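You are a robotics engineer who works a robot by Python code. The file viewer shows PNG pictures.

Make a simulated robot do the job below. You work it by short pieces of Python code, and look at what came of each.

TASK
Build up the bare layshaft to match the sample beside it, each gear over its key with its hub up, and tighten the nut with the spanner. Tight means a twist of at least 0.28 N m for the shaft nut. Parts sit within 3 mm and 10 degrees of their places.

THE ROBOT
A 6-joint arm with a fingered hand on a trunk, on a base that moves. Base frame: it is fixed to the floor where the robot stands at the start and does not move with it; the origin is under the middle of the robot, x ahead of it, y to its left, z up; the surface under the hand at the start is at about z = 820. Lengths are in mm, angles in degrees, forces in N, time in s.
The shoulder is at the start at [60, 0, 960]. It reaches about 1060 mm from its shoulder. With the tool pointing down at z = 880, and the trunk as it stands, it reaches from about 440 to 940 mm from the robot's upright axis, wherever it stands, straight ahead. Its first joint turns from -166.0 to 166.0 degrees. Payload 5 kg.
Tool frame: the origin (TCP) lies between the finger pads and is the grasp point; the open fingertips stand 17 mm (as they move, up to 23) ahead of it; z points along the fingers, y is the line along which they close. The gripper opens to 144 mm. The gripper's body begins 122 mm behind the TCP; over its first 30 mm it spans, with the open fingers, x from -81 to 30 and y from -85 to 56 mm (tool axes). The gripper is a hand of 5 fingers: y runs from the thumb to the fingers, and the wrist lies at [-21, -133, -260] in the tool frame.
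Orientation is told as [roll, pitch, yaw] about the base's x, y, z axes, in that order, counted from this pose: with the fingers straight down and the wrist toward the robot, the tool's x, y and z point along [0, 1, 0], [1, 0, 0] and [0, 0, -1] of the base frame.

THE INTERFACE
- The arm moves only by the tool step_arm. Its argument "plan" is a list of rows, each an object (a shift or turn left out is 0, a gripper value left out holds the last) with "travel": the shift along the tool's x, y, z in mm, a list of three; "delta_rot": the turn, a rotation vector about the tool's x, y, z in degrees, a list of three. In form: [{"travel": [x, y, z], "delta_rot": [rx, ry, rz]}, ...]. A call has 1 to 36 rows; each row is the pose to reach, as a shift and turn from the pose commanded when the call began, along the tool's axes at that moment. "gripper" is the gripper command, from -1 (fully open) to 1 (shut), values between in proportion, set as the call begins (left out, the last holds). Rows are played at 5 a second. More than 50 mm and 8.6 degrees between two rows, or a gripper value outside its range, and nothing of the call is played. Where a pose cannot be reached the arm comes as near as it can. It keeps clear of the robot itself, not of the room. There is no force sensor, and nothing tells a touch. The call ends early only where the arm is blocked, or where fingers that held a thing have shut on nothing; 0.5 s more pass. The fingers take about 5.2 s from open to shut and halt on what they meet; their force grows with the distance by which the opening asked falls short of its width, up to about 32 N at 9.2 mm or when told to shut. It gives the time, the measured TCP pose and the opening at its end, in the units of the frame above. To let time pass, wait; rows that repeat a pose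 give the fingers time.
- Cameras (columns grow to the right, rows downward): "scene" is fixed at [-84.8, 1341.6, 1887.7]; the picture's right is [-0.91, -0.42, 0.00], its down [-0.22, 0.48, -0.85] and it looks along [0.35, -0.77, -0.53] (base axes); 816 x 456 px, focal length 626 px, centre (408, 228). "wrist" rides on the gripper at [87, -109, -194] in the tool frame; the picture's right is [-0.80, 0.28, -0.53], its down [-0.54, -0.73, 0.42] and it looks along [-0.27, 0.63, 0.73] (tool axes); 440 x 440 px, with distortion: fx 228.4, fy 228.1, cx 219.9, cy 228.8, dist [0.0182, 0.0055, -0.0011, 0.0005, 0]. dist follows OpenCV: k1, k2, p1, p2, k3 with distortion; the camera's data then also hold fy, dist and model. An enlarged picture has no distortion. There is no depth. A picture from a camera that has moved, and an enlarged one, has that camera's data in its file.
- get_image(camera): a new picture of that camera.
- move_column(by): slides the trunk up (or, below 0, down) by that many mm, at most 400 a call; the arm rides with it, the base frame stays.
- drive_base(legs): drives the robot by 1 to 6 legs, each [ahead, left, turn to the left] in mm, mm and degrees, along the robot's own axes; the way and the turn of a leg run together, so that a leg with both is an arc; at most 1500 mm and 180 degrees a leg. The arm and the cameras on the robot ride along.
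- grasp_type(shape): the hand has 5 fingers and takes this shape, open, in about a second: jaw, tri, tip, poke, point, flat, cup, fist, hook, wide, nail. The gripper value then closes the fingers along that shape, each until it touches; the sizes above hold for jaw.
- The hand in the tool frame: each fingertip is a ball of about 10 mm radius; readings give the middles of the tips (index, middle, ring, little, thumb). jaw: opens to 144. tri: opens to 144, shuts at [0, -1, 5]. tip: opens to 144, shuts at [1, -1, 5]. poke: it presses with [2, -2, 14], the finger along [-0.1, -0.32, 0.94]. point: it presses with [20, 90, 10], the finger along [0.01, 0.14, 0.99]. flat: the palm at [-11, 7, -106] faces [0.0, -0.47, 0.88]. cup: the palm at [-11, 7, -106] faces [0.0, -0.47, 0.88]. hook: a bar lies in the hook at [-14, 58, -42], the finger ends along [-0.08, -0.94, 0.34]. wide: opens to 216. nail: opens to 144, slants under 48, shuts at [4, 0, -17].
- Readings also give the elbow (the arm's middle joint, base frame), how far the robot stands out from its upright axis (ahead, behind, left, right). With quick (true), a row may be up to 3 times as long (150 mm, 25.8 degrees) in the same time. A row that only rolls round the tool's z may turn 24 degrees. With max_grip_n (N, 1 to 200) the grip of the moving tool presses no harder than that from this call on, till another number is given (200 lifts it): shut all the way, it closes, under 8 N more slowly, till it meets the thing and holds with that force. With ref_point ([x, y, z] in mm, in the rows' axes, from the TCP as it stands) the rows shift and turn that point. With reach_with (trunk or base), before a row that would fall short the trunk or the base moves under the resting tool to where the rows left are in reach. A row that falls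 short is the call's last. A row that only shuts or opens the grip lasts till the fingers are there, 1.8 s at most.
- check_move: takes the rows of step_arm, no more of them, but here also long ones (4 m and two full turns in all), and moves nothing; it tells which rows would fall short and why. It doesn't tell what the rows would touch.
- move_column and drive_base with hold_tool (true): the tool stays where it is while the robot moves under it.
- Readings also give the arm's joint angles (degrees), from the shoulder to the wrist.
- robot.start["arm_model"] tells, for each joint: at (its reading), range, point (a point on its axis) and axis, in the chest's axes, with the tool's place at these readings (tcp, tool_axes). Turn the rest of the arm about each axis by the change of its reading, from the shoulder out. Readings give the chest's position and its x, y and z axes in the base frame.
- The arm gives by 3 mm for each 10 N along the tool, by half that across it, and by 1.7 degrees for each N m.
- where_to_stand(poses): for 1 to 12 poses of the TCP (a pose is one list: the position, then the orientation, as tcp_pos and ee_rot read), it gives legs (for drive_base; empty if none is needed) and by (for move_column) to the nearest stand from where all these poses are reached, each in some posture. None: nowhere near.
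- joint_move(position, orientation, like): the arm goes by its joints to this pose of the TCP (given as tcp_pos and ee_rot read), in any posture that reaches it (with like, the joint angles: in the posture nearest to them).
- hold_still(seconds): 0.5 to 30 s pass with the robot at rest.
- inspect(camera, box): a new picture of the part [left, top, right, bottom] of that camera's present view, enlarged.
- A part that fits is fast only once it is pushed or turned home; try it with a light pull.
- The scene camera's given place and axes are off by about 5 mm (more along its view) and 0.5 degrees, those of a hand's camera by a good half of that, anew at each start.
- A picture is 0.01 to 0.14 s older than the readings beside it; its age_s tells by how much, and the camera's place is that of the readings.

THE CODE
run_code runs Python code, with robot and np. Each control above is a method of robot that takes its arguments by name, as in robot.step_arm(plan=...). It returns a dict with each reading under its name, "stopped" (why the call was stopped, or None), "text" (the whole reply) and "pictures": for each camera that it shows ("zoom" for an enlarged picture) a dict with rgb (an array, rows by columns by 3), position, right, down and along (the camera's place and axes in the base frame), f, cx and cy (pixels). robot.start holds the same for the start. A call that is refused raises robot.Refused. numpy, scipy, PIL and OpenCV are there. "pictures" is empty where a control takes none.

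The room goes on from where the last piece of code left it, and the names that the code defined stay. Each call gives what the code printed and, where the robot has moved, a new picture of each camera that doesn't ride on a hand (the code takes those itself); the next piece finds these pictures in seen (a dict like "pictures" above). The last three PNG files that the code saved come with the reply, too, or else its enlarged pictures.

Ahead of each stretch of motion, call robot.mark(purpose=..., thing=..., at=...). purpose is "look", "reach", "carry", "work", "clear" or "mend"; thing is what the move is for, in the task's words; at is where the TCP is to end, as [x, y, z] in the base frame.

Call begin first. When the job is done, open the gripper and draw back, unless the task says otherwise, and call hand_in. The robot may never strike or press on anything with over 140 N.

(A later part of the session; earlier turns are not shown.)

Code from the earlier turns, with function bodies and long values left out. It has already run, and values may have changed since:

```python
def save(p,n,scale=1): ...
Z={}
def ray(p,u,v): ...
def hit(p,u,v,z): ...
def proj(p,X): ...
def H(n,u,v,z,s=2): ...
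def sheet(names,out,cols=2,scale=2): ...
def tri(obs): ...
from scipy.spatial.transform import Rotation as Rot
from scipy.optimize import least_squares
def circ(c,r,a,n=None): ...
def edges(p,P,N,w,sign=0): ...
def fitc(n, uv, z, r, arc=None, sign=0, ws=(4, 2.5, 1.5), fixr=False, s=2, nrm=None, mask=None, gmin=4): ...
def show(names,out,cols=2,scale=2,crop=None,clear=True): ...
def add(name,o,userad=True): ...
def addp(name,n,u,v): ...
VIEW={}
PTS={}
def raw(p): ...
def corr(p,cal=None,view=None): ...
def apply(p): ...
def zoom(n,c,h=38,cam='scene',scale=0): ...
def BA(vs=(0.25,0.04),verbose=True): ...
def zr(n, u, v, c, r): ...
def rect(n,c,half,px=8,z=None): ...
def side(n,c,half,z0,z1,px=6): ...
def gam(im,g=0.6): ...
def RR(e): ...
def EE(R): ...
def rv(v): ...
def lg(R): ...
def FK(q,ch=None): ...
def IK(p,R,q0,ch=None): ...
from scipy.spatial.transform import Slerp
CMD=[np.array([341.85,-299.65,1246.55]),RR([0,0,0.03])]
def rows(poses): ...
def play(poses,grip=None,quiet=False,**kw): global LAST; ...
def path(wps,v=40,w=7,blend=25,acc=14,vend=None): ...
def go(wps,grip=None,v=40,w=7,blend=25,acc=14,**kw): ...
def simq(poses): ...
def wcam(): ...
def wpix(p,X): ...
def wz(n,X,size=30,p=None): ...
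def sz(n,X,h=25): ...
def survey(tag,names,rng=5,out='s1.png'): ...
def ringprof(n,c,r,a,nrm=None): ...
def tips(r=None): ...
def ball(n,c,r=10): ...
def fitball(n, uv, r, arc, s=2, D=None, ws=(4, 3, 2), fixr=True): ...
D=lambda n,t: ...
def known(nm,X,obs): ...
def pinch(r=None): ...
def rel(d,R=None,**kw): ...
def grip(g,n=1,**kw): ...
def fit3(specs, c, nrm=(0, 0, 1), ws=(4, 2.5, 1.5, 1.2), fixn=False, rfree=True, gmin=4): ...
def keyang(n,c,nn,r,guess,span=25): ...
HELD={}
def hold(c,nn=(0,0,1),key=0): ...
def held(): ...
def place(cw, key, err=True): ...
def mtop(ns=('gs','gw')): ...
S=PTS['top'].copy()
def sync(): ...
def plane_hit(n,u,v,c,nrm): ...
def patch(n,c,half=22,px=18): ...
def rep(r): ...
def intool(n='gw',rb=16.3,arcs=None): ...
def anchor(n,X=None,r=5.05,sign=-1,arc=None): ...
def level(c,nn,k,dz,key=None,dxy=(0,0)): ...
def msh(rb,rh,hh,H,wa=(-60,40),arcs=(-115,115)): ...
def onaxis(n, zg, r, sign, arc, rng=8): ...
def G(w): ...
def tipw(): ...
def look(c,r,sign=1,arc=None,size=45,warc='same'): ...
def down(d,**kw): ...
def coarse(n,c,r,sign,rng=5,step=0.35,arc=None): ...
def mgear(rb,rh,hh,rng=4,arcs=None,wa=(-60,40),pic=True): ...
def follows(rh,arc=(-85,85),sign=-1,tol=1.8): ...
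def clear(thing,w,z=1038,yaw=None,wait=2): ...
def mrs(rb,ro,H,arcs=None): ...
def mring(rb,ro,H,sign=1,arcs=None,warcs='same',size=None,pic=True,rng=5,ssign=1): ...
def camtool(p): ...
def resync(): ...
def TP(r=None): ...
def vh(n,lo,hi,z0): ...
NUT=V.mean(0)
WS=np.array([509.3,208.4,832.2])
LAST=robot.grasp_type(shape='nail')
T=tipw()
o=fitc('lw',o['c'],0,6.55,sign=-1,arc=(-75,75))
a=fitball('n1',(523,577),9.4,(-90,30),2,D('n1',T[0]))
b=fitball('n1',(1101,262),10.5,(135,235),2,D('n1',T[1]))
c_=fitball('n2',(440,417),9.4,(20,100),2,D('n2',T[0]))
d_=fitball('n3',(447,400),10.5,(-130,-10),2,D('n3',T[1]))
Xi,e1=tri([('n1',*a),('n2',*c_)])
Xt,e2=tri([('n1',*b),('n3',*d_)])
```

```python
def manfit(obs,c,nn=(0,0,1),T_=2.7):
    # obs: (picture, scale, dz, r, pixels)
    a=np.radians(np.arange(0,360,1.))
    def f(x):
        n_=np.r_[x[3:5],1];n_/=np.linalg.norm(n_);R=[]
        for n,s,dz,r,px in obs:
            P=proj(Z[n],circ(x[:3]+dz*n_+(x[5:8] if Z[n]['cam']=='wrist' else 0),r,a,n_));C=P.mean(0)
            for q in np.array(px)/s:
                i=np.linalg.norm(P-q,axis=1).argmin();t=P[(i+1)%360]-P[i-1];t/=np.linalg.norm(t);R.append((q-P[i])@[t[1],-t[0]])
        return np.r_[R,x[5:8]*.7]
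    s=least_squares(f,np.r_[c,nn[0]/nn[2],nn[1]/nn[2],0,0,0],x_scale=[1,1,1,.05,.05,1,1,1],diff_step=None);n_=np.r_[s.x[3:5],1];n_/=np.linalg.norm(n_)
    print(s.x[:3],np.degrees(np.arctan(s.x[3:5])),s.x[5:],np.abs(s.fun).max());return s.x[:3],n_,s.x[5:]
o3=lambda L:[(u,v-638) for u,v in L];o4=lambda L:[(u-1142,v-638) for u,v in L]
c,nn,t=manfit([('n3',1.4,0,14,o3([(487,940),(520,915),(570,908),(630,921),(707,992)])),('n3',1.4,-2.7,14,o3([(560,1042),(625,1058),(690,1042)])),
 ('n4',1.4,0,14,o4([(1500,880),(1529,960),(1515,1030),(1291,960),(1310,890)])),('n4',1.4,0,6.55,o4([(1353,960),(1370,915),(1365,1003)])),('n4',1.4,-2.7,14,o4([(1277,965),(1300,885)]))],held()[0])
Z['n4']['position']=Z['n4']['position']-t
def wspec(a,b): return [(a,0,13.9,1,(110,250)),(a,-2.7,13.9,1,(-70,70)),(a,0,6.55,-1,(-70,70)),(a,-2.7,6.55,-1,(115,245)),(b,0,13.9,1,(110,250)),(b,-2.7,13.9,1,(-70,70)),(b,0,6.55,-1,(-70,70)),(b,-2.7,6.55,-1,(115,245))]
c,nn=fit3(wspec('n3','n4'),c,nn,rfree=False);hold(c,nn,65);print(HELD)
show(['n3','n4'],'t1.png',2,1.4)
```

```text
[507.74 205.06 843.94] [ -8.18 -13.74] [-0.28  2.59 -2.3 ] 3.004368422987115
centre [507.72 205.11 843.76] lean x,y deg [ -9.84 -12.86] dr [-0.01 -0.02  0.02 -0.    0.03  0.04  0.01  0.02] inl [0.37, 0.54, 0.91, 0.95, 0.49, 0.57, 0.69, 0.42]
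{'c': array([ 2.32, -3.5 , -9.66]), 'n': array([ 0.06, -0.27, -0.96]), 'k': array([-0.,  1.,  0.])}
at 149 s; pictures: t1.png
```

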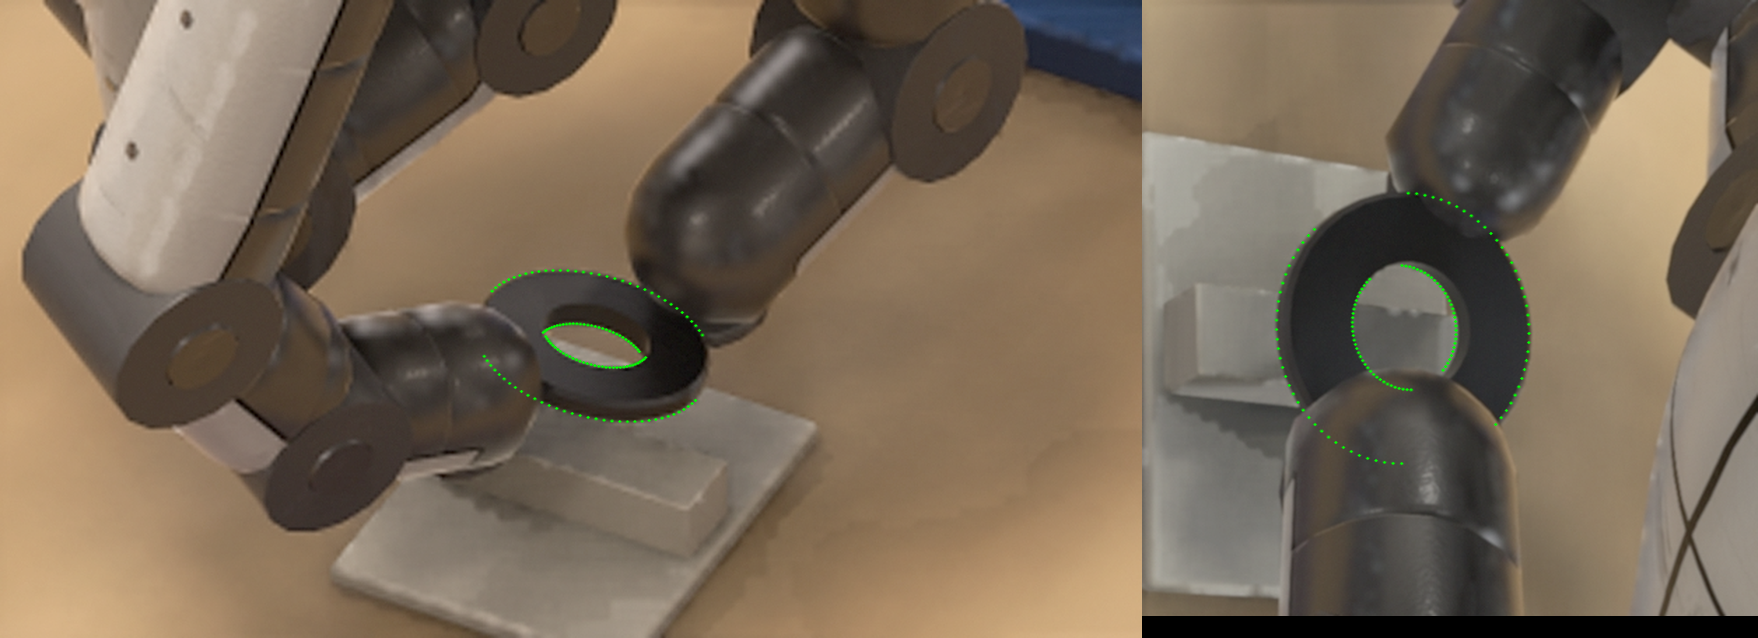

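```python
p1,R1=place([S[0],S[1],1036],25,False);p2,R2=place([S[0],S[1],1012],25,False);print(EE(R1))
Rm=Slerp([0,1],Rot.from_matrix([CMD[1],R1]))(.5).as_matrix()
pp=path([([516,150,p1[2]+2],Rm),(p1,R1),(p2,R2,8)],v=20,blend=18,acc=5);simq(pp)
print(np.array([p+R@HELD['c'] for p,R in pp])[-9:-2])
play(pp)
def mwash():
    c,nn,k=held();sz('gs',c,14.5);wz('gw',c-[0,0,8],36)
    B_=np.array([S[0],S[1],974.1]);anchor('gw',np.array([S[0],S[1],986.]),16.5,1,(-60,60))
    for n in('gs','gw'): Z[n]['rgb']=gam(Z[n]['rgb'],.7);Z[n].pop('sm',None)
    c,nn=fit3(wspec('gs','gw'),c,nn,ws=(12,8,4,2.5,1.5),rfree=False);print(c-S);show(['gs','gw'],'t1.png',2,1.5);return c,nn,k
c,nn,k=mwash()
```

```text
[ 3.48 15.4  25.  ]
rows 23 end q [  3.  -4.   0. 103.  -7.  74. -52.] margin 25 max step 4.5
[[ 519.22   92.43 1036.89]
 [ 521.12   74.7  1036.6 ]
 [ 522.72   59.84 1036.35]
 [ 523.95   48.55 1035.45]
 [ 524.65   42.48 1032.28]
 [ 524.88   40.02 1026.8 ]
 [ 524.94   39.35 1019.76]]
t 154.3 tcp [525.9, 38.1, 1001.7] [3.2, 15.4, 25.0] err [-0.48  0.07  0.06] [-0.24 -0.12  0.07] w 16.9 
  tips [[3.8, 18.1, -15.7], [3.1, -22.5, -18.1]] world [[544.3, 49.9, 1012.2], [509.8, 32.9, 1025.3]] q [3, -4, 0, 103, -7, 74, -52]
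anchor [1.2  0.76 0.28] r 16.83 inl 1.0
centre [ 524.64   42.65 1014.42] lean x,y deg [1.57 0.39] dr [-0.   -0.02  0.02  0.   -0.06 -0.16 -0.02  0.01] inl [0.47, 0.66, 0.77, 0.97, 0.69, 0.37, 0.71, 0.14]
[-0.31  3.38 10.96]
at 154 s; pictures: scene, t1.png
```

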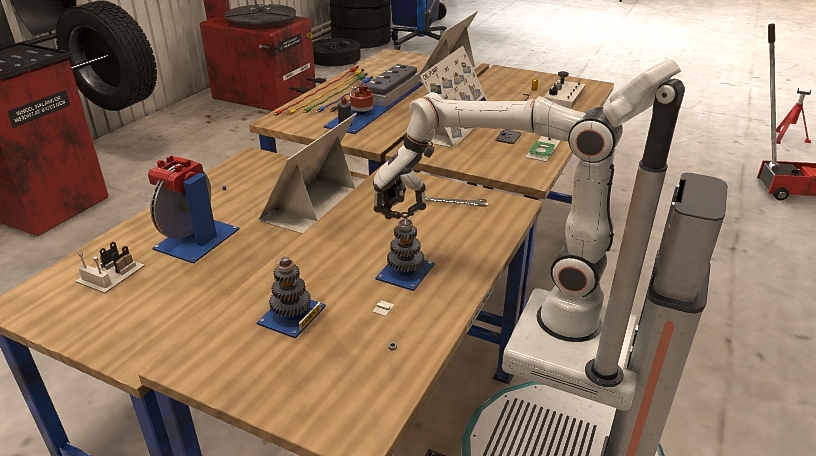

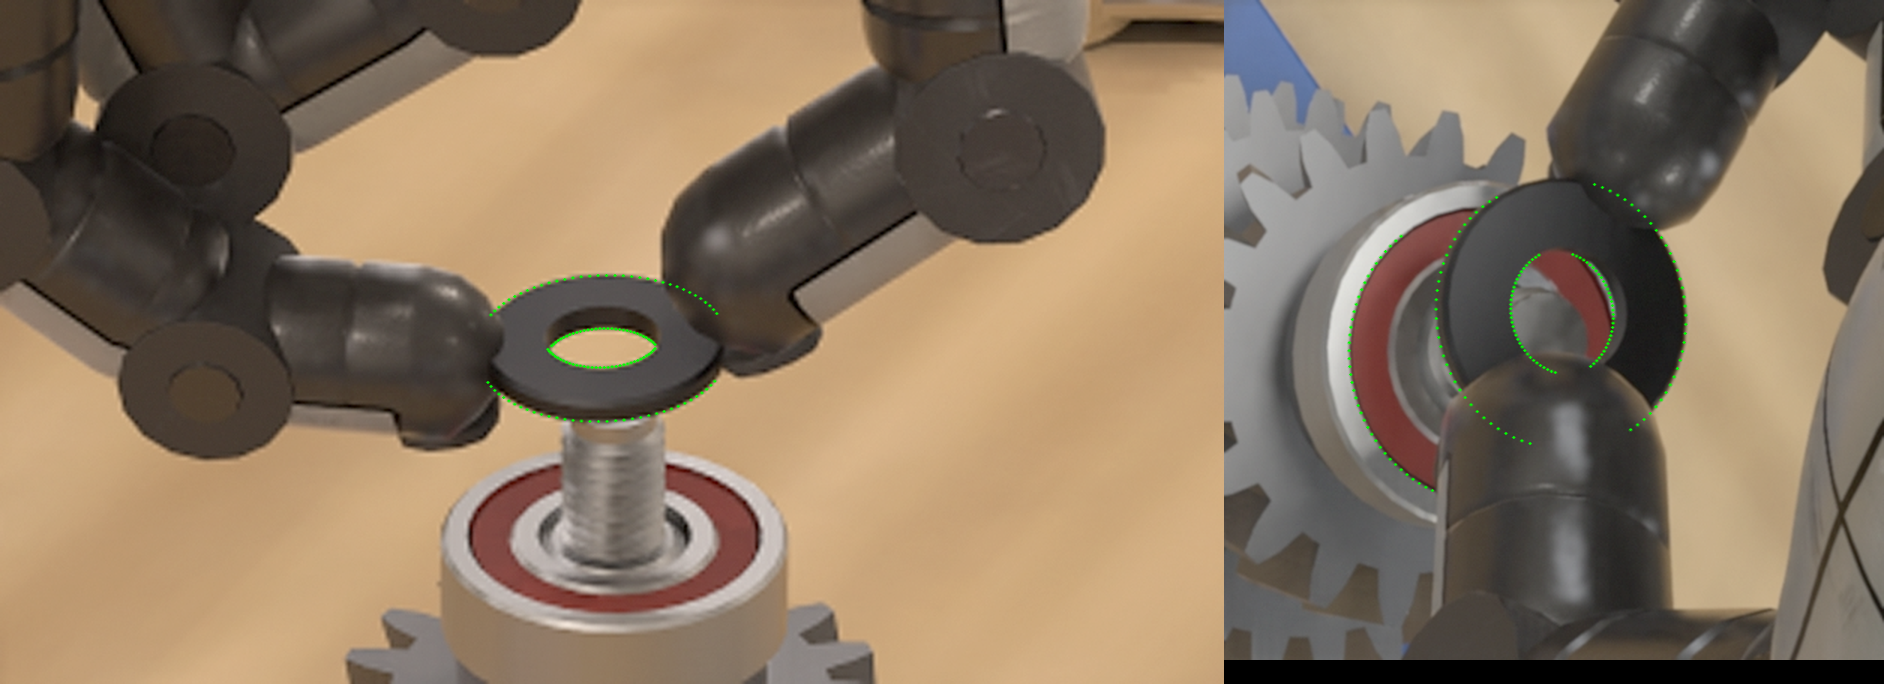

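```python
o=fitc('w_brg',PTS['brg'],0,16.6,sign=1);RRED=o['r'];print(RRED)
def anchor(n,X=None,r=5.05,sign=-1,arc=None,fixr=True):
    X=PTS['top'] if X is None else X;p=Z[n]
    o=fitc(n,coarse(n,X,r,sign,4,.25,arc),0,r,sign=sign,ws=(3,2,1.5),arc=arc,fixr=fixr);c,d=ray(p,*o['uv']);t=(X-c)-d*((X-c)@d)
    VIEW[p['view']]=VIEW.get(p['view'],np.zeros(6))+np.r_[t,0,0,0]
    for q in Z.values():
        if q.get('view')==p['view']: apply(q)
    print('anchor',VIEW[p['view']][:3],'inl',round(o['inl'],2))
anchor('gw',np.array([S[0],S[1],986.]),RRED,1,(-55,55));c,nn=fit3(wspec('gs','gw'),c,nn,ws=(6,4,2.5,1.5),rfree=False);print(c-S)
hold(c,nn,k);p=CMD[0]-np.r_[(c-S)[:2],0]
go([(p+[0,0,1008.3-c[2]],CMD[1])],v=4,acc=5)
c,nn,k=held();sz('gs',c,14.5);wz('gw',c-[0,0,5],32)
for n in('gs','gw'): Z[n]['rgb']=gam(Z[n]['rgb'],.7)
anchor('gw',np.array([S[0],S[1],986.]),RRED,1,(-55,55));c,nn=fit3(wspec('gs','gw'),c,nn,ws=(10,6,4,2.5,1.5),rfree=False);print(c-S)
Z['gw']['draw'].append((proj(Z['gw'],circ(S,5.05,np.radians(np.arange(0,360,12.)))),None))
show(['gs','gw'],'t1.png',2,1.55)
```

```text
16.856828796814852
anchor [1.18 0.77 0.27] inl 1.0
centre [ 524.62   42.65 1014.42] lean x,y deg [1.54 0.37] dr [-0.   -0.02  0.02  0.   -0.07 -0.13 -0.01  0.02] inl [0.49, 0.66, 0.84, 0.97, 0.69, 0.34, 0.71, 0.11]
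[-0.33  3.38 10.97]
t 155.2 tcp [526.2, 35.0, 996.5] [3.2, 15.3, 25.0] err [-0.5   0.35  0.98] [-0.2  -0.21  0.07] w 16.9 
  tips [[3.8, 18.1, -15.7], [3.1, -22.5, -18.1]] world [[544.6, 46.8, 1007.0], [510.0, 29.8, 1020.0]] q [3, -4, 0, 104, -6, 73, -52]
anchor [0.75 0.75 0.13] inl 1.0
centre [ 525.12   40.2  1008.82] lean x,y deg [1.26 0.26] dr [-0.01 -0.02  0.01  0.01 -0.27 -0.02  0.01  0.  ] inl [0.56, 0.6, 0.93, 0.83, 0.66, 0.1, 0.63, 0.85]
[0.17 0.93 5.37]
at 155 s; pictures: scene, t1.png
```

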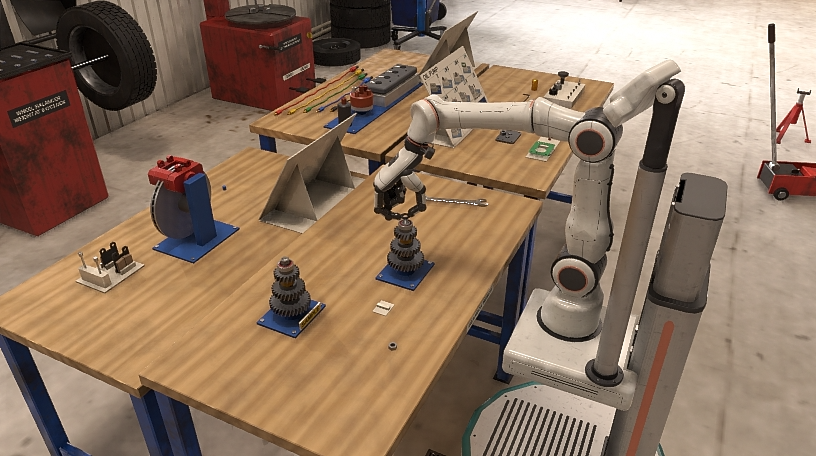

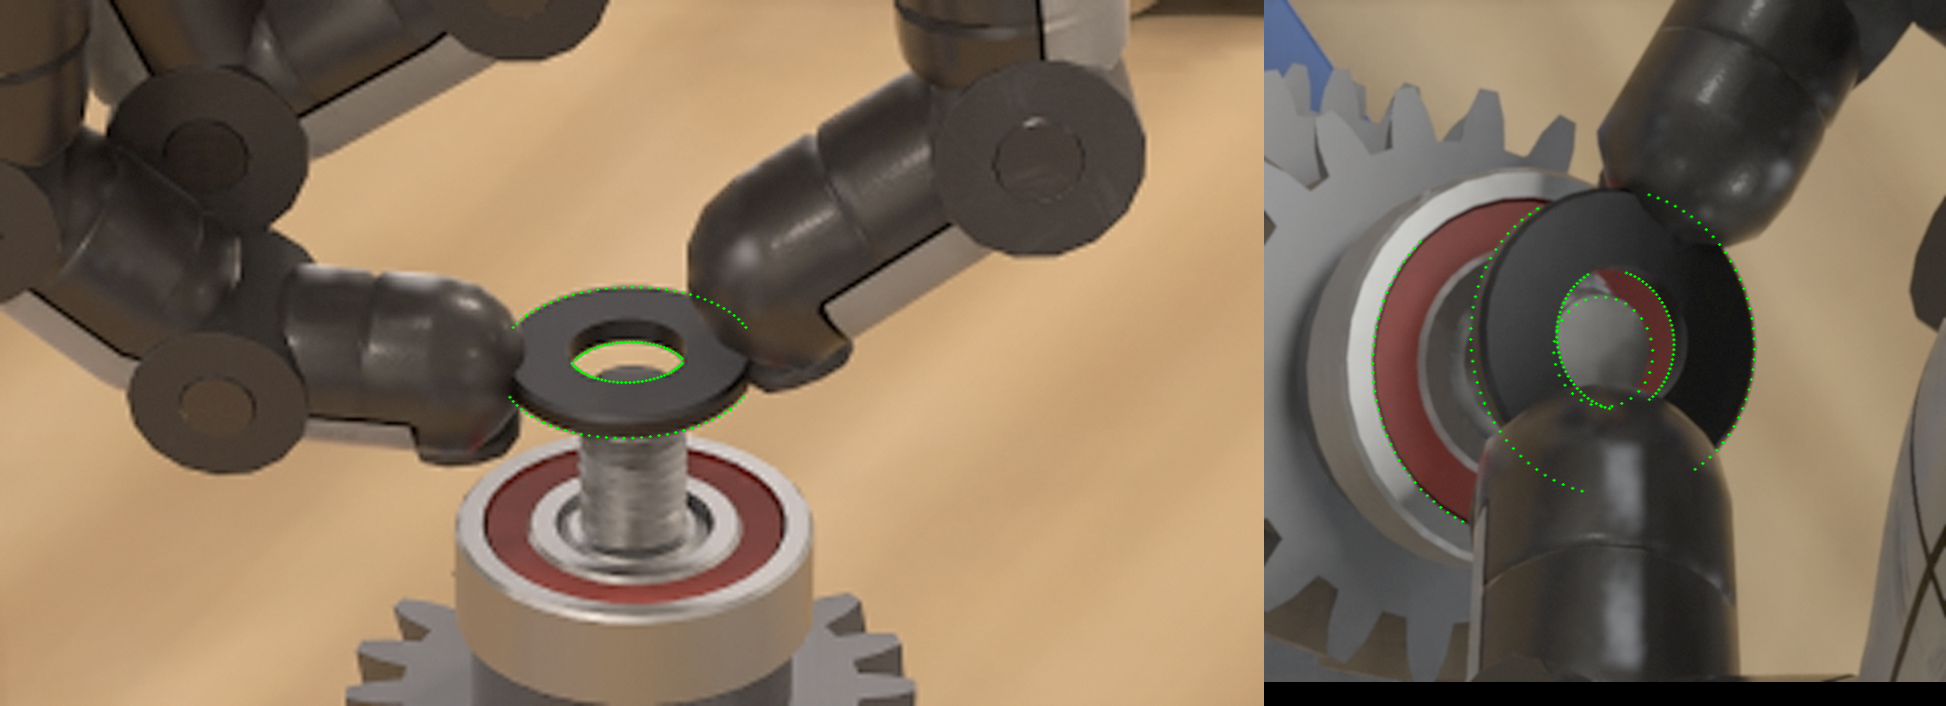

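```python
hold(c,nn,k);p=CMD[0]-np.r_[(c-S)[:2],0];R=CMD[1].copy()
go([(p+[0,0,-.5],R),(p+[0,0,-10],R)],v=3,acc=5,blend=1)
c,nn,k=held();sz('gs',c,14.5);wz('gw',c-[0,0,5],32)
for n in('gs','gw'): Z[n]['rgb']=gam(Z[n]['rgb'],.7)
show(['gs','gw'],'t1.png',2,1.3)
```

```text
t 156.3 tcp [525.8, 35.2, 984.3] [3.2, 15.3, 25.0] err [-0.74  1.48 -1.22] [-0.2  -0.21  0.07] w 17.0 
  tips [[3.8, 18.1, -15.7], [4.2, -23.1, -17.6]] world [[544.2, 47.0, 994.8], [508.5, 30.7, 1007.6]] q [3, -4, 0, 105, -6, 72, -52]
at 156 s; pictures: scene, t1.png
```

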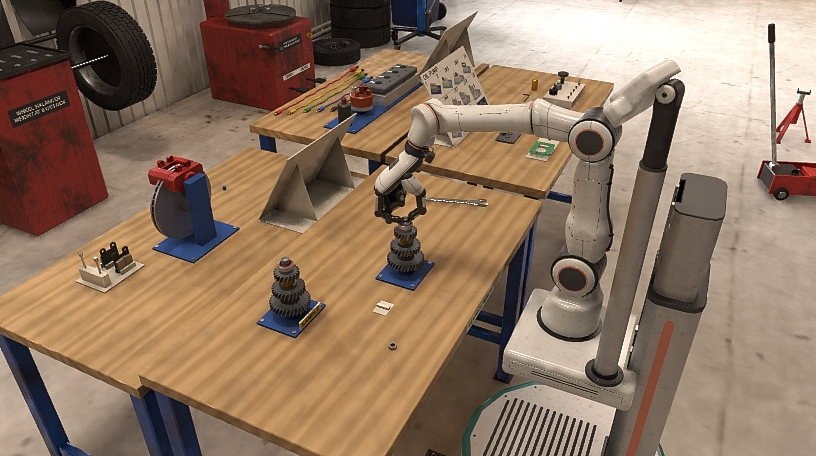

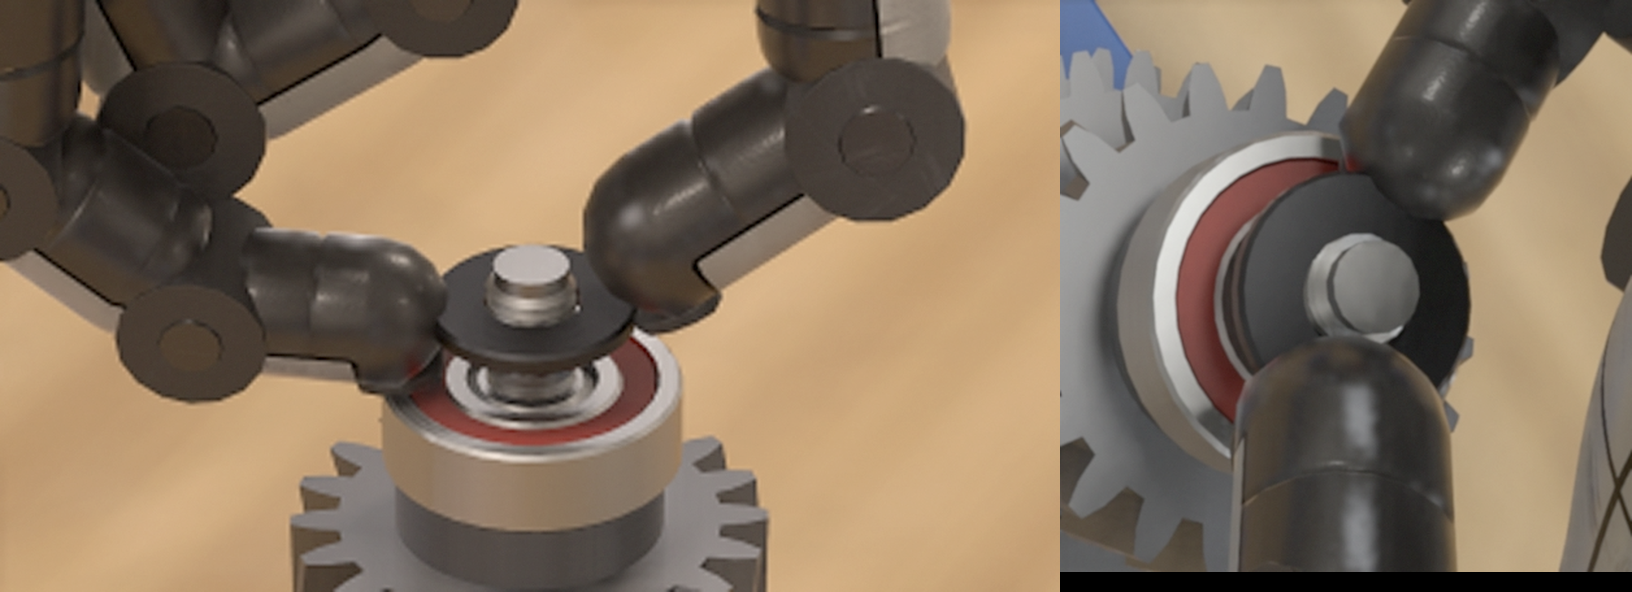

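```python
robot.mark(purpose='clear',thing='washer',at=[526,34,1025])
play([(CMD[0].copy(),CMD[1].copy())]*3+path([(CMD[0]+[0,0,40],CMD[1])],v=20),G(36))
sz('gs',[S[0],S[1],990],14.5);show(['gs'],'t2.png',1,1.2);zz=onaxis('gs',990,13.9,1,(-60,60));print(zz)
assert zz[0]<987.5
robot.mark(purpose='reach',thing='nut',at=[424,332,818])
Rn=RR([0,-2,71]);pn=NUT*[1,1,0]+[0,0,858]-Rn@np.array([3,-1.3,-16])
pp=path([([440,300,990],[0,0,62]),(pn+[0,0,50],Rn),(pn,Rn,18)],v=36,blend=28);simq(pp)
play(pp,G(29))
T=tipw();sz('n1',T.mean(0)-[0,0,12],14.5);wz('n2',T.mean(0)-[0,0,12],42)
anchor('n2',NUT,6.3,1)
for t in T: ball('n1',t,9.8);ball('n2',t,9.8)
for n in('n1','n2'): Z[n]['rgb']=gam(Z[n]['rgb'],.7)
show(['n1','n2'],'t1.png',2,1.55)
```

```text
t 159.0 tcp [527.3, 35.0, 1026.8] [3.2, 15.3, 25.0] err [0.76 1.28 1.28] [-0.2  -0.21  0.07] w 36.7 
  tips [[3.2, 28.4, -15.8], [3.7, -29.5, -16.9]] world [[555.0, 50.5, 1034.7], [504.4, 27.4, 1051.1]] q [3, -4, 0, 100, -8, 78, -53]
(np.float64(984.0), np.float64(21.9))
rows 17 end q [-30.  -0.   0. 127.  42.  37. -91.] margin 20 max step 5.7
t 162.8 tcp [422.9, 332.8, 840.3] [0.1, -1.9, 70.8] err [-1.31 -0.87 -1.76] [-0.06  0.13 -0.2 ] w 27.7 
  tips [[3.3, 25.1, -15.8], [2.6, -26.6, -18.1]] world [[427.9, 357.1, 856.9], [411.5, 308.0, 857.5]] q [-30, 0, 0, 128, 42, 37, -90]
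anchor [1.   2.23 1.52] inl 0.48
at 163 s; pictures: scene, t2.png, t1.png
```

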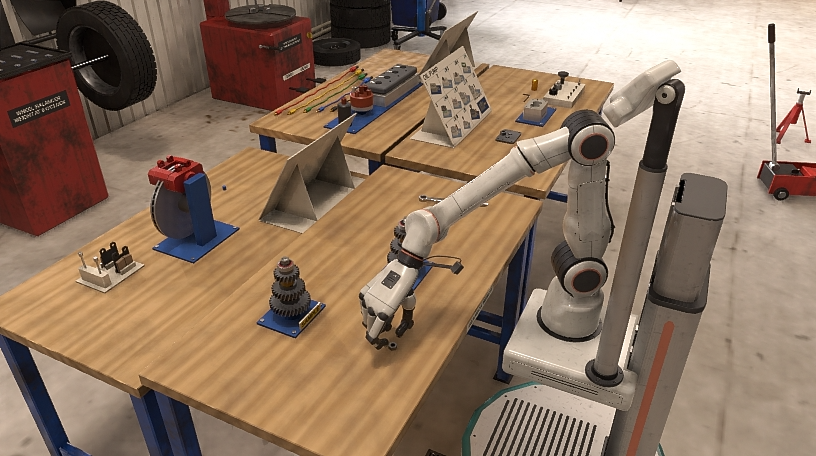

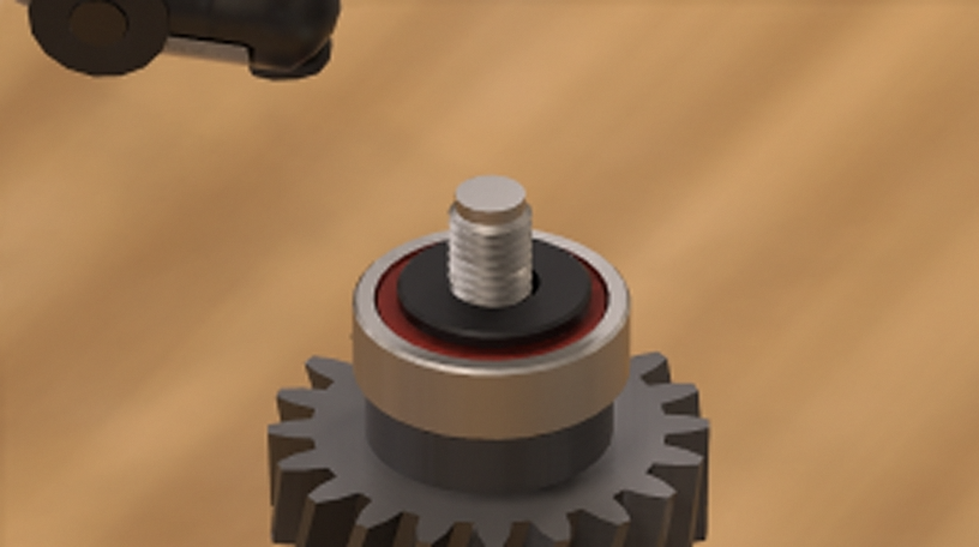

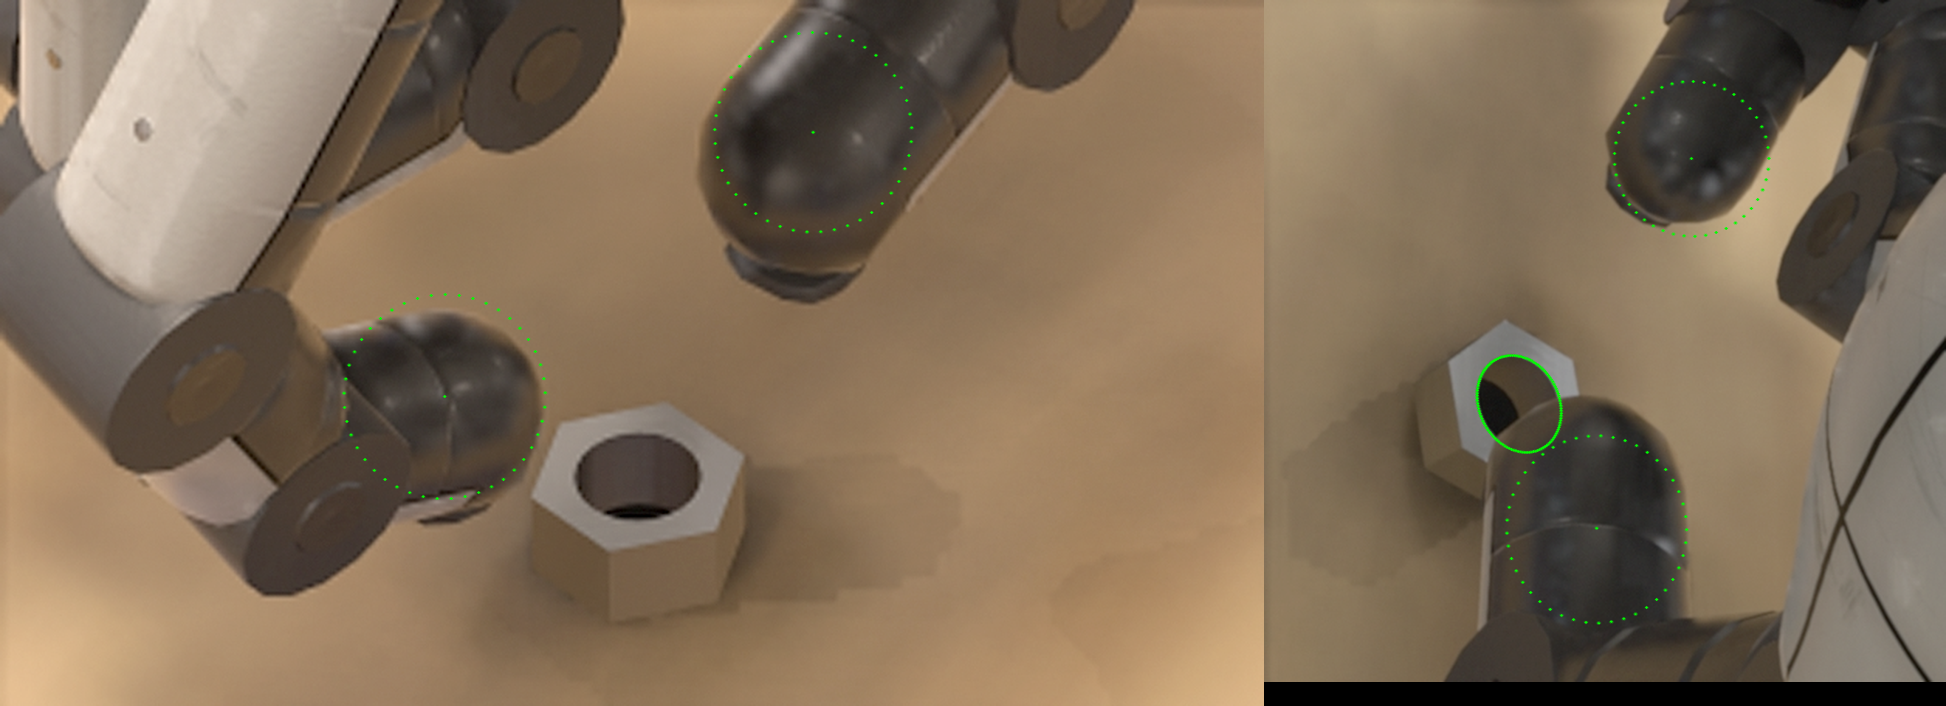

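```python
def mtips(s1,s2,w1,w2,sc=1.55,arcs=((-90,10),(135,235),(20,100),(-110,-10))):
    T=tipw()
    a=fitball('n1',s1,9.4,arcs[0],sc,D('n1',T[0]));b=fitball('n1',s2,10.5,arcs[1],sc,D('n1',T[-1]))
    c_=fitball('n2',w1,9.4,arcs[2],sc,D('n2',T[0]));d_=fitball('n2',w2,10.5,arcs[3],sc,D('n2',T[-1]))
    Xi,e1=tri([('n1',*a),('n2',*c_)]);Xt,e2=tri([('n1',*b),('n2',*d_)]);print(Xi,e1,Xt,e2,'tool',CMD[1].T@(Xi-CMD[0]),CMD[1].T@(Xt-CMD[0]));return Xi,Xt
Xi,Xt=mtips((445,409),(806,162),(1684-1264,149),(1590-1264,497));m=(Xi+Xt)/2-NUT;print(m,np.degrees(np.arctan2(*(Xi-Xt)[[1,0]])))
assert np.linalg.norm(m[:2])<4
d=np.r_[-m[:2],2.3-m[2]]+CMD[1]@np.array([-.4,-.3,0])
down(d)
grip(1.0,5,max_grip_n=5)
sz('n1',NUT+[0,0,3],14.5);wz('n2',NUT,32)
hold(NUT,key=71)
robot.mark(purpose='carry',thing='nut',at=[526,37,995])
rel([0,0,14],v=7,acc=6)
sz('n3',NUT+[0,0,15],14.5);wz('n4',held()[0],32)
for n in('n1','n2','n3','n4'): Z[n]['rgb']=gam(Z[n]['rgb'],.7)
show(['n1','n2','n3','n4'],'t1.png',2,1.4)
```

```text
n1 [575.33 532.4 ] 9.4 1.0
n1 [1037.22  208.17] 10.5 1.0
n2 [545.54 192.08] 9.4 1.0
n2 [413.38 637.44] 10.5 1.0
[428.43 359.36 858.31] [0.24, 0.24] [411.99 312.53 858.61] [0.17, 0.17] tool [  4.38  26.22 -15.35] [  4.68 -23.37 -17.38]
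[-0.56  3.06 28.16] 70.64976260217865
t 163.9 tcp [425.0, 330.7, 815.5] [0.2, -1.9, 70.8] err [-0.05  0.51 -0.68] [-0.03  0.22 -0.19] w 27.7 
  tips [[3.3, 25.1, -15.8], [2.6, -26.6, -18.1]] world [[430.0, 355.0, 832.1], [413.7, 305.9, 832.7]] q [-29, 2, 0, 129, 48, 35, -96]
t 165.7 tcp [425.0, 330.7, 815.8] [0.1, -1.9, 70.8] err [-0.05  0.51 -0.38] [-0.06  0.13 -0.2 ] w 12.7 
  tips [[4.4, 15.4, -14.4], [2.7, -18.9, -17.8]] world [[425.8, 346.2, 830.7], [416.1, 313.2, 833.0]] q [-29, 2, 0, 129, 48, 35, -96]
t 166.9 tcp [424.2, 331.9, 830.0] [0.1, -1.9, 70.7] err [-0.85  1.71 -0.18] [-0.06  0.13 -0.3 ] w 12.8 
  tips [[5.2, 15.5, -15.8], [2.7, -18.9, -17.8]] world [[424.3, 347.7, 846.3], [415.2, 314.4, 847.2]] q [-29, 1, 0, 128, 45, 36, -93]
at 167 s; pictures: scene, t1.png
```

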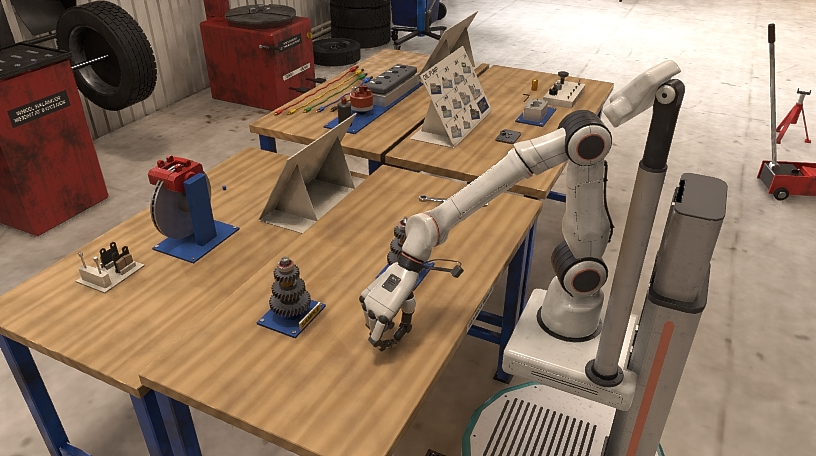

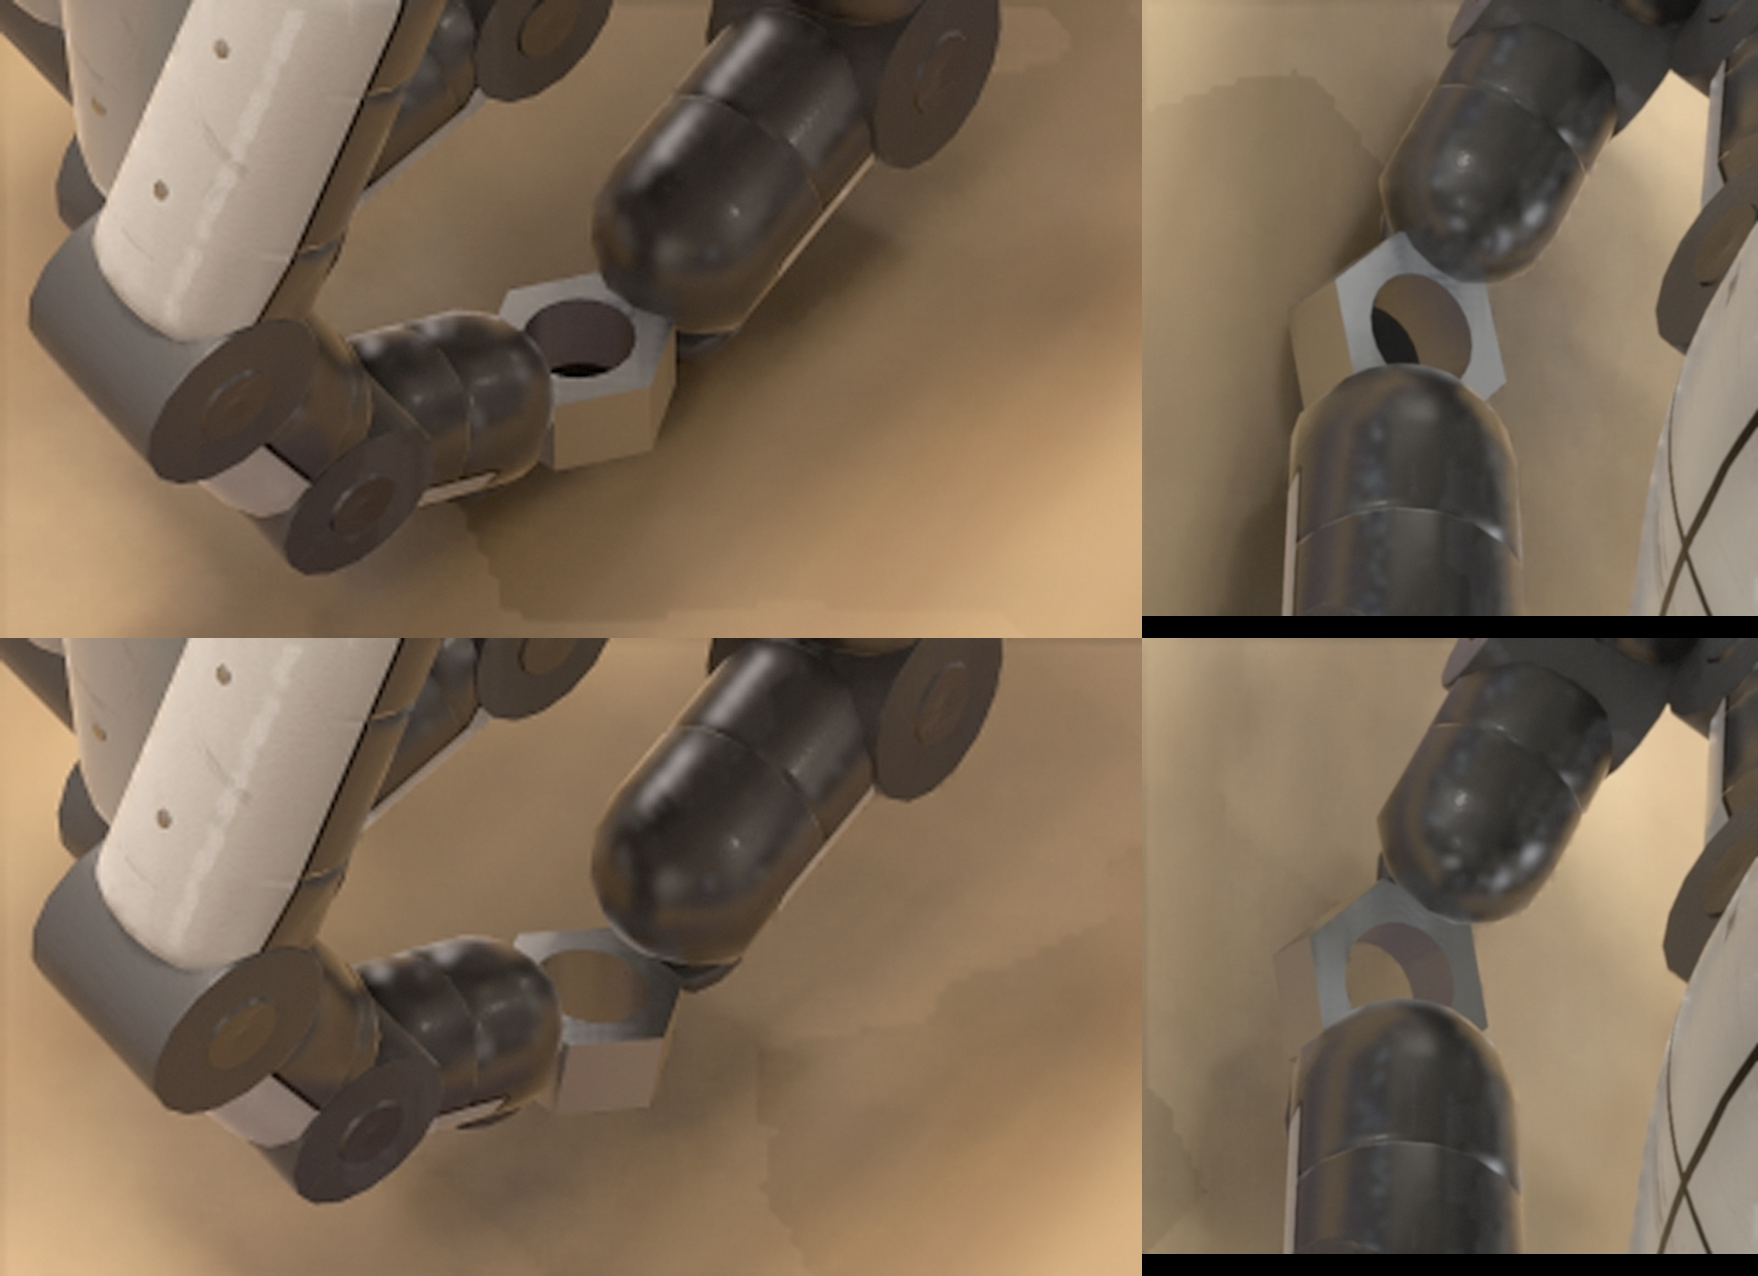

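```python
def hexv(c,R,r=10.97,h=10):
    a=np.radians(np.arange(6)*60.);t=np.stack([r*np.cos(a),r*np.sin(a),0*a],1)
    return np.vstack([t,t-[0,0,h]])@R.T+c
def hexsamples(c,R,cam):
    V=hexv(c,R);E=[];vis=[]
    for i in range(6):
        nrm=R@np.array([np.cos(np.radians(60*i+30)),np.sin(np.radians(60*i+30)),0]);vis.append(nrm@(cam-V[i])/np.linalg.norm(cam-V[i])>0.08)
    for i in range(6):
        j=(i+1)%6;E.append((i,j))
        if vis[i]: E.append((i+6,j+6))
        if vis[i] or vis[i-1]: E.append((i,i+6))
    return E
def fithex(ns,c,R,ws=(5,3,2,1.5),free_w=0,occ=None,mode='full'):
    tt=np.linspace(.12,.88,12)[:,None];x=np.zeros(9);Es={n:hexsamples(c,R,Z[n]['position']) for n in ns};a=np.radians(np.arange(0,360,6.))
    def mod(y,n,d=0):
        cc=c+y[:3]+(y[6:9] if Z[n]['cam']=='wrist' else 0);RR_=rv(y[3:6])@R;V=hexv(cc,RR_)
        X=np.vstack([V[i]+(V[j]-V[i])*(tt+d) for i,j in Es[n]]+[circ(cc,6.3,a+d,RR_[:,2])]);return proj(Z[n],X),X
    pw=dict(full=[0,0,0,0,0,0],axis=[30,30,0,30,30,0])[mode]
    for w in ws:
        dat={}
        for n in ns:
            P,X=mod(x,n);T_=mod(x,n,1e-3)[0]-P;N=np.stack([T_[:,1],-T_[:,0]],1);N/=np.linalg.norm(N,axis=1)[:,None];E,g=edges(Z[n],P,N,w,0);ok=g>3
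            for b,rb in (occ or []):
                o=Z[n]['position'];d=X-o;L=np.linalg.norm(d,axis=1);d/=L[:,None];t=np.minimum(d@(b-o),L);ok&=np.linalg.norm(o+d*t[:,None]-b,axis=1)>rb
            dat[n]=(E,N,ok)
        f=lambda y:np.concatenate([((mod(y,n)[0]-dat[n][0])*dat[n][1]).sum(1)[dat[n][2]] for n in ns]+[np.tile(y[6:9]*(0.03 if free_w else 20),40),np.tile(y[:6]*pw,40)])
        x=least_squares(f,x,loss='cauchy',f_scale=.2*w).x
    inl=[]
    for n in ns:
        P=mod(x,n)[0];E,N,ok=dat[n];Z[n].setdefault('draw',[]).append((P[ok],None));inl.append(round(float((abs(((P-E)*N).sum(1))[ok]<.7).mean()),2))
    c2=c+x[:3];R2=rv(x[3:6])@R
    print('nut top',c2,'lean',np.degrees(np.arcsin(R2[:2,2])),'vertex',round(np.degrees(np.arctan2(R2[1,0],R2[0,0])),1),'inl',inl,'wshift',x[6:9]);return c2,R2
ob=[('n3',5,(520,933)),('n3',2,(668,1038)),('n3',1,(570,1045)),('n3',8,(652,1105)),('n3',7,(556,1113)),('n4',1,(1382-1142,880)),('n4',2,(1311-1142,933)),('n4',5,(1488-1142,1027)),('n4',8,(1273-1142,955)),('n4',0,(1472-1142,922))]
c0=held()[0];Rh=rv([0,0,41.2])
s=least_squares(lambda y:np.concatenate([proj(Z[n],hexv(c0+y[:3]+(y[6:] if n=='n4' else 0),rv(y[3:6])@Rh)[i])-np.array([u,v-638])/1.4 for n,i,(u,v) in ob]+[y[6:]*.7]),np.zeros(9));print(s.x,abs(s.fun).max())
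Z['n4']['position']=Z['n4']['position']-s.x[6:]
T=tipw();c,Rn_=fithex(['n3','n4'],c0+s.x[:3],rv(s.x[3:6])@Rh,free_w=1,occ=[(T[0],10),(T[1],11)])
def holdR(c,R): p,Rt=TP();HELD.update(c=Rt.T@(c-p),n=Rt.T@R[:,2],k=Rt.T@R[:,0],R=Rt.T@R)
holdR(c,Rn_);print(HELD)
show(['n3','n4'],'t1.png',2,1.5)
```

```text
[-1.26 -2.68 -4.49  7.25 -6.99  1.7  -1.48  0.15 -0.81] 1.7049253148250614
nut top [420.04 329.6  838.79] lean [-7.18 -8.1 ] vertex 43.1 inl [0.81, 0.91] wshift [-1.13  0.04  1.76]
{'c': array([ 4.55, -1.89, -8.68]), 'n': array([ 0.07, -0.14, -0.99]), 'k': array([-0.46,  0.87, -0.16]), 'R': array([[-0.46,  0.88,  0.07],
       [ 0.87,  0.47, -0.14],
       [-0.16, -0.  , -0.99]])}
at 167 s; pictures: t1.png
```

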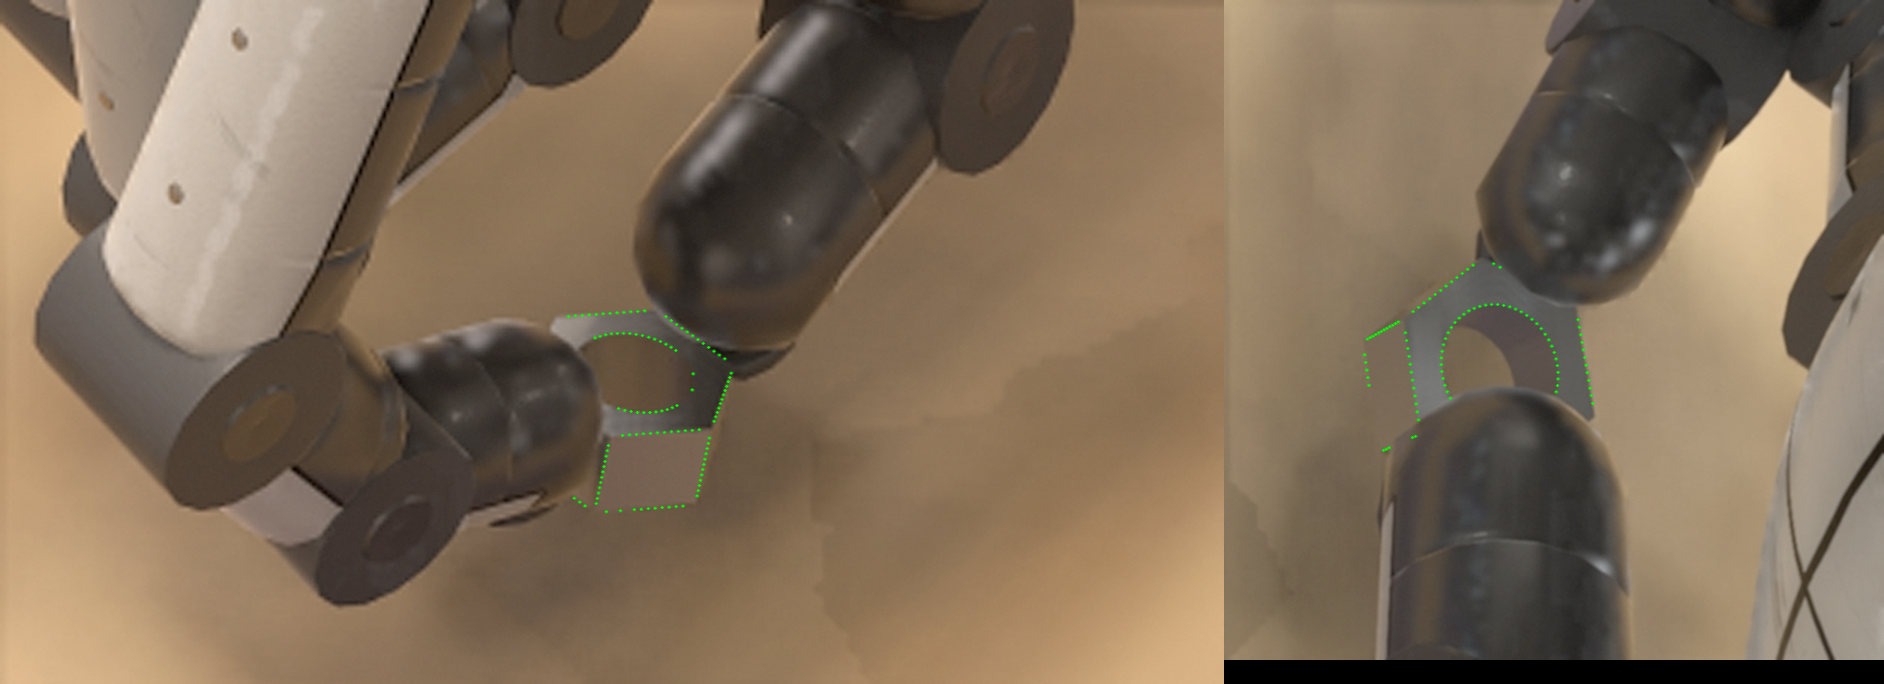

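```python
p1,R1=place([S[0],S[1]-1,1040],-3,False);p2,R2=place([S[0],S[1]-1,1020],-3,False);print(EE(R1))
Rm=Slerp([0,1],Rot.from_matrix([CMD[1],R1]))(.7).as_matrix()
pp=path([([500,120,p1[2]+2],Rm),(p1,R1),(p2,R2,8)],v=20,blend=18,acc=5);simq(pp)
play(pp)
def mnut(ws=(12,8,5,3,2,1.5),anc=True):
    c=held()[0];R=CMD[1]@HELD['R'];sz('gs',c-[0,0,6],14.5);wz('gw',c-[0,0,12],40)
    for n in('gs','gw'): Z[n]['rgb']=gam(Z[n]['rgb'],.75)
    if anc: anchor('gw',np.array([S[0],S[1],986.]),RRED,1,(-65,45))
    T=tipw();c,R=fithex(['gs','gw'],c,R,ws=ws,occ=[(T[0],10.5),(T[-1],11.5)]);print('top off',c-S,'bottom off',c-10*R[:,2]-S)
    show(['gs','gw'],'t1.png',2,1.5);return c,R
c,Rn_=mnut()
q=np.array(LAST['joint angles'])
for rng_ in(range(30,181,15),range(15,-241,-15)):
    qq=q.copy()
    for y in rng_:
        qq,e,m=IK(np.array([525,39,1000.]),RR([0,0,y]),qq);print(y,qq.round(0),round(m))
```

```text
[ 4.19  8.02 25.05]
rows 27 end q [  6.  -8.   0. 108.   2.  68. -56.] margin 19 max step 3.3
t 172.8 tcp [528.1, 35.9, 1009.8] [4.3, 7.9, 25.2] err [ 0.94  0.9  -1.04] [ 0.15 -0.06  0.14] w 12.3 
  tips [[3.3, 14.8, -16.6], [4.7, -19.6, -18.0]] world [[542.6, 45.0, 1024.4], [511.4, 31.7, 1030.6]] q [6, -8, 0, 108, 2, 68, -56]
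anchor [0.5  1.38 0.06] inl 1.0
nut top [ 524.75   40.31 1022.52] lean [1.04 1.58] vertex -4.8 inl [0.79, 0.75] wshift [-0. -0. -0.]
top off [-0.2   1.04 19.07] bottom off [-0.38  0.76  9.07]
30 [  7. -14.   0. 116.  13.  58. -66.] 31
45 [ 10.  -9.   0. 112.  16.  69. -88.] 35
60 [  12.   -4.    0.  107.   15.   81. -107.] 40
75 [  12.    2.    0.  101.   10.   93. -123.] 46
90 [  11.    8.    0.   94.    3.  105. -139.] 33
105 [   9.   13.    0.   88.   -6.  118. -155.] 17
120 [   7.   17.    0.   82.  -17.  130. -173.] -1
135 [   4.   21.    0.   77.  -31.  142. -192.] -20
150 [   1.   24.    0.   73.  -48.  156. -214.] -42
165 [  -2.   25.    0.   70.  -70.  172. -242.] -70
180 [  -6.   25.    0.   71.  -86.  180. -263.] -91
15 [  3. -17.   0. 119.   2.  50. -39.] 28
0 [ -3. -19.   0. 121. -15.  48.  -8.] 26
-15 [ -9. -18.   0. 120. -34.  53.  20.] 27
-30 [-14. -16.   0. 118. -48.  63.  41.] 29
-45 [-18. -12.   0. 115. -58.  75.  55.] 32
-60 [-21.  -7.   0. 110. -64.  88.  65.] 37
-75 [-22.  -1.   0. 104. -68. 101.  72.] 43
-90 [-21.   4.   0.  98. -71. 113.  77.] 49
-105 [-20.  10.   0.  91. -74. 125.  81.] 39
-120 [-18.  15.   0.  85. -77. 138.  84.] 26
-135 [-15.  19.   0.  79. -81. 150.  86.] 14
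-150 [-12.  22.   0.  75. -86. 164.  86.] 0
-165 [ -9.  24.   0.  72. -94. 180.  83.] -16
-180 [   -6.    25.     0.    71.  1354. -1260.  1537.] -1365
-195 [    -2.     25.      0.     70.  15034. -14932.  15222.] -15050
-210 [     1.     24.      0.     73.  15026. -14916.  15219.] -15047
-225 [     4.     21.      0.     77.  15021. -14902.  15220.] -15048
-240 [     7.     17.      0.     82.  15017. -14890.  15221.] -15049
at 173 s; pictures: scene, t1.png
```

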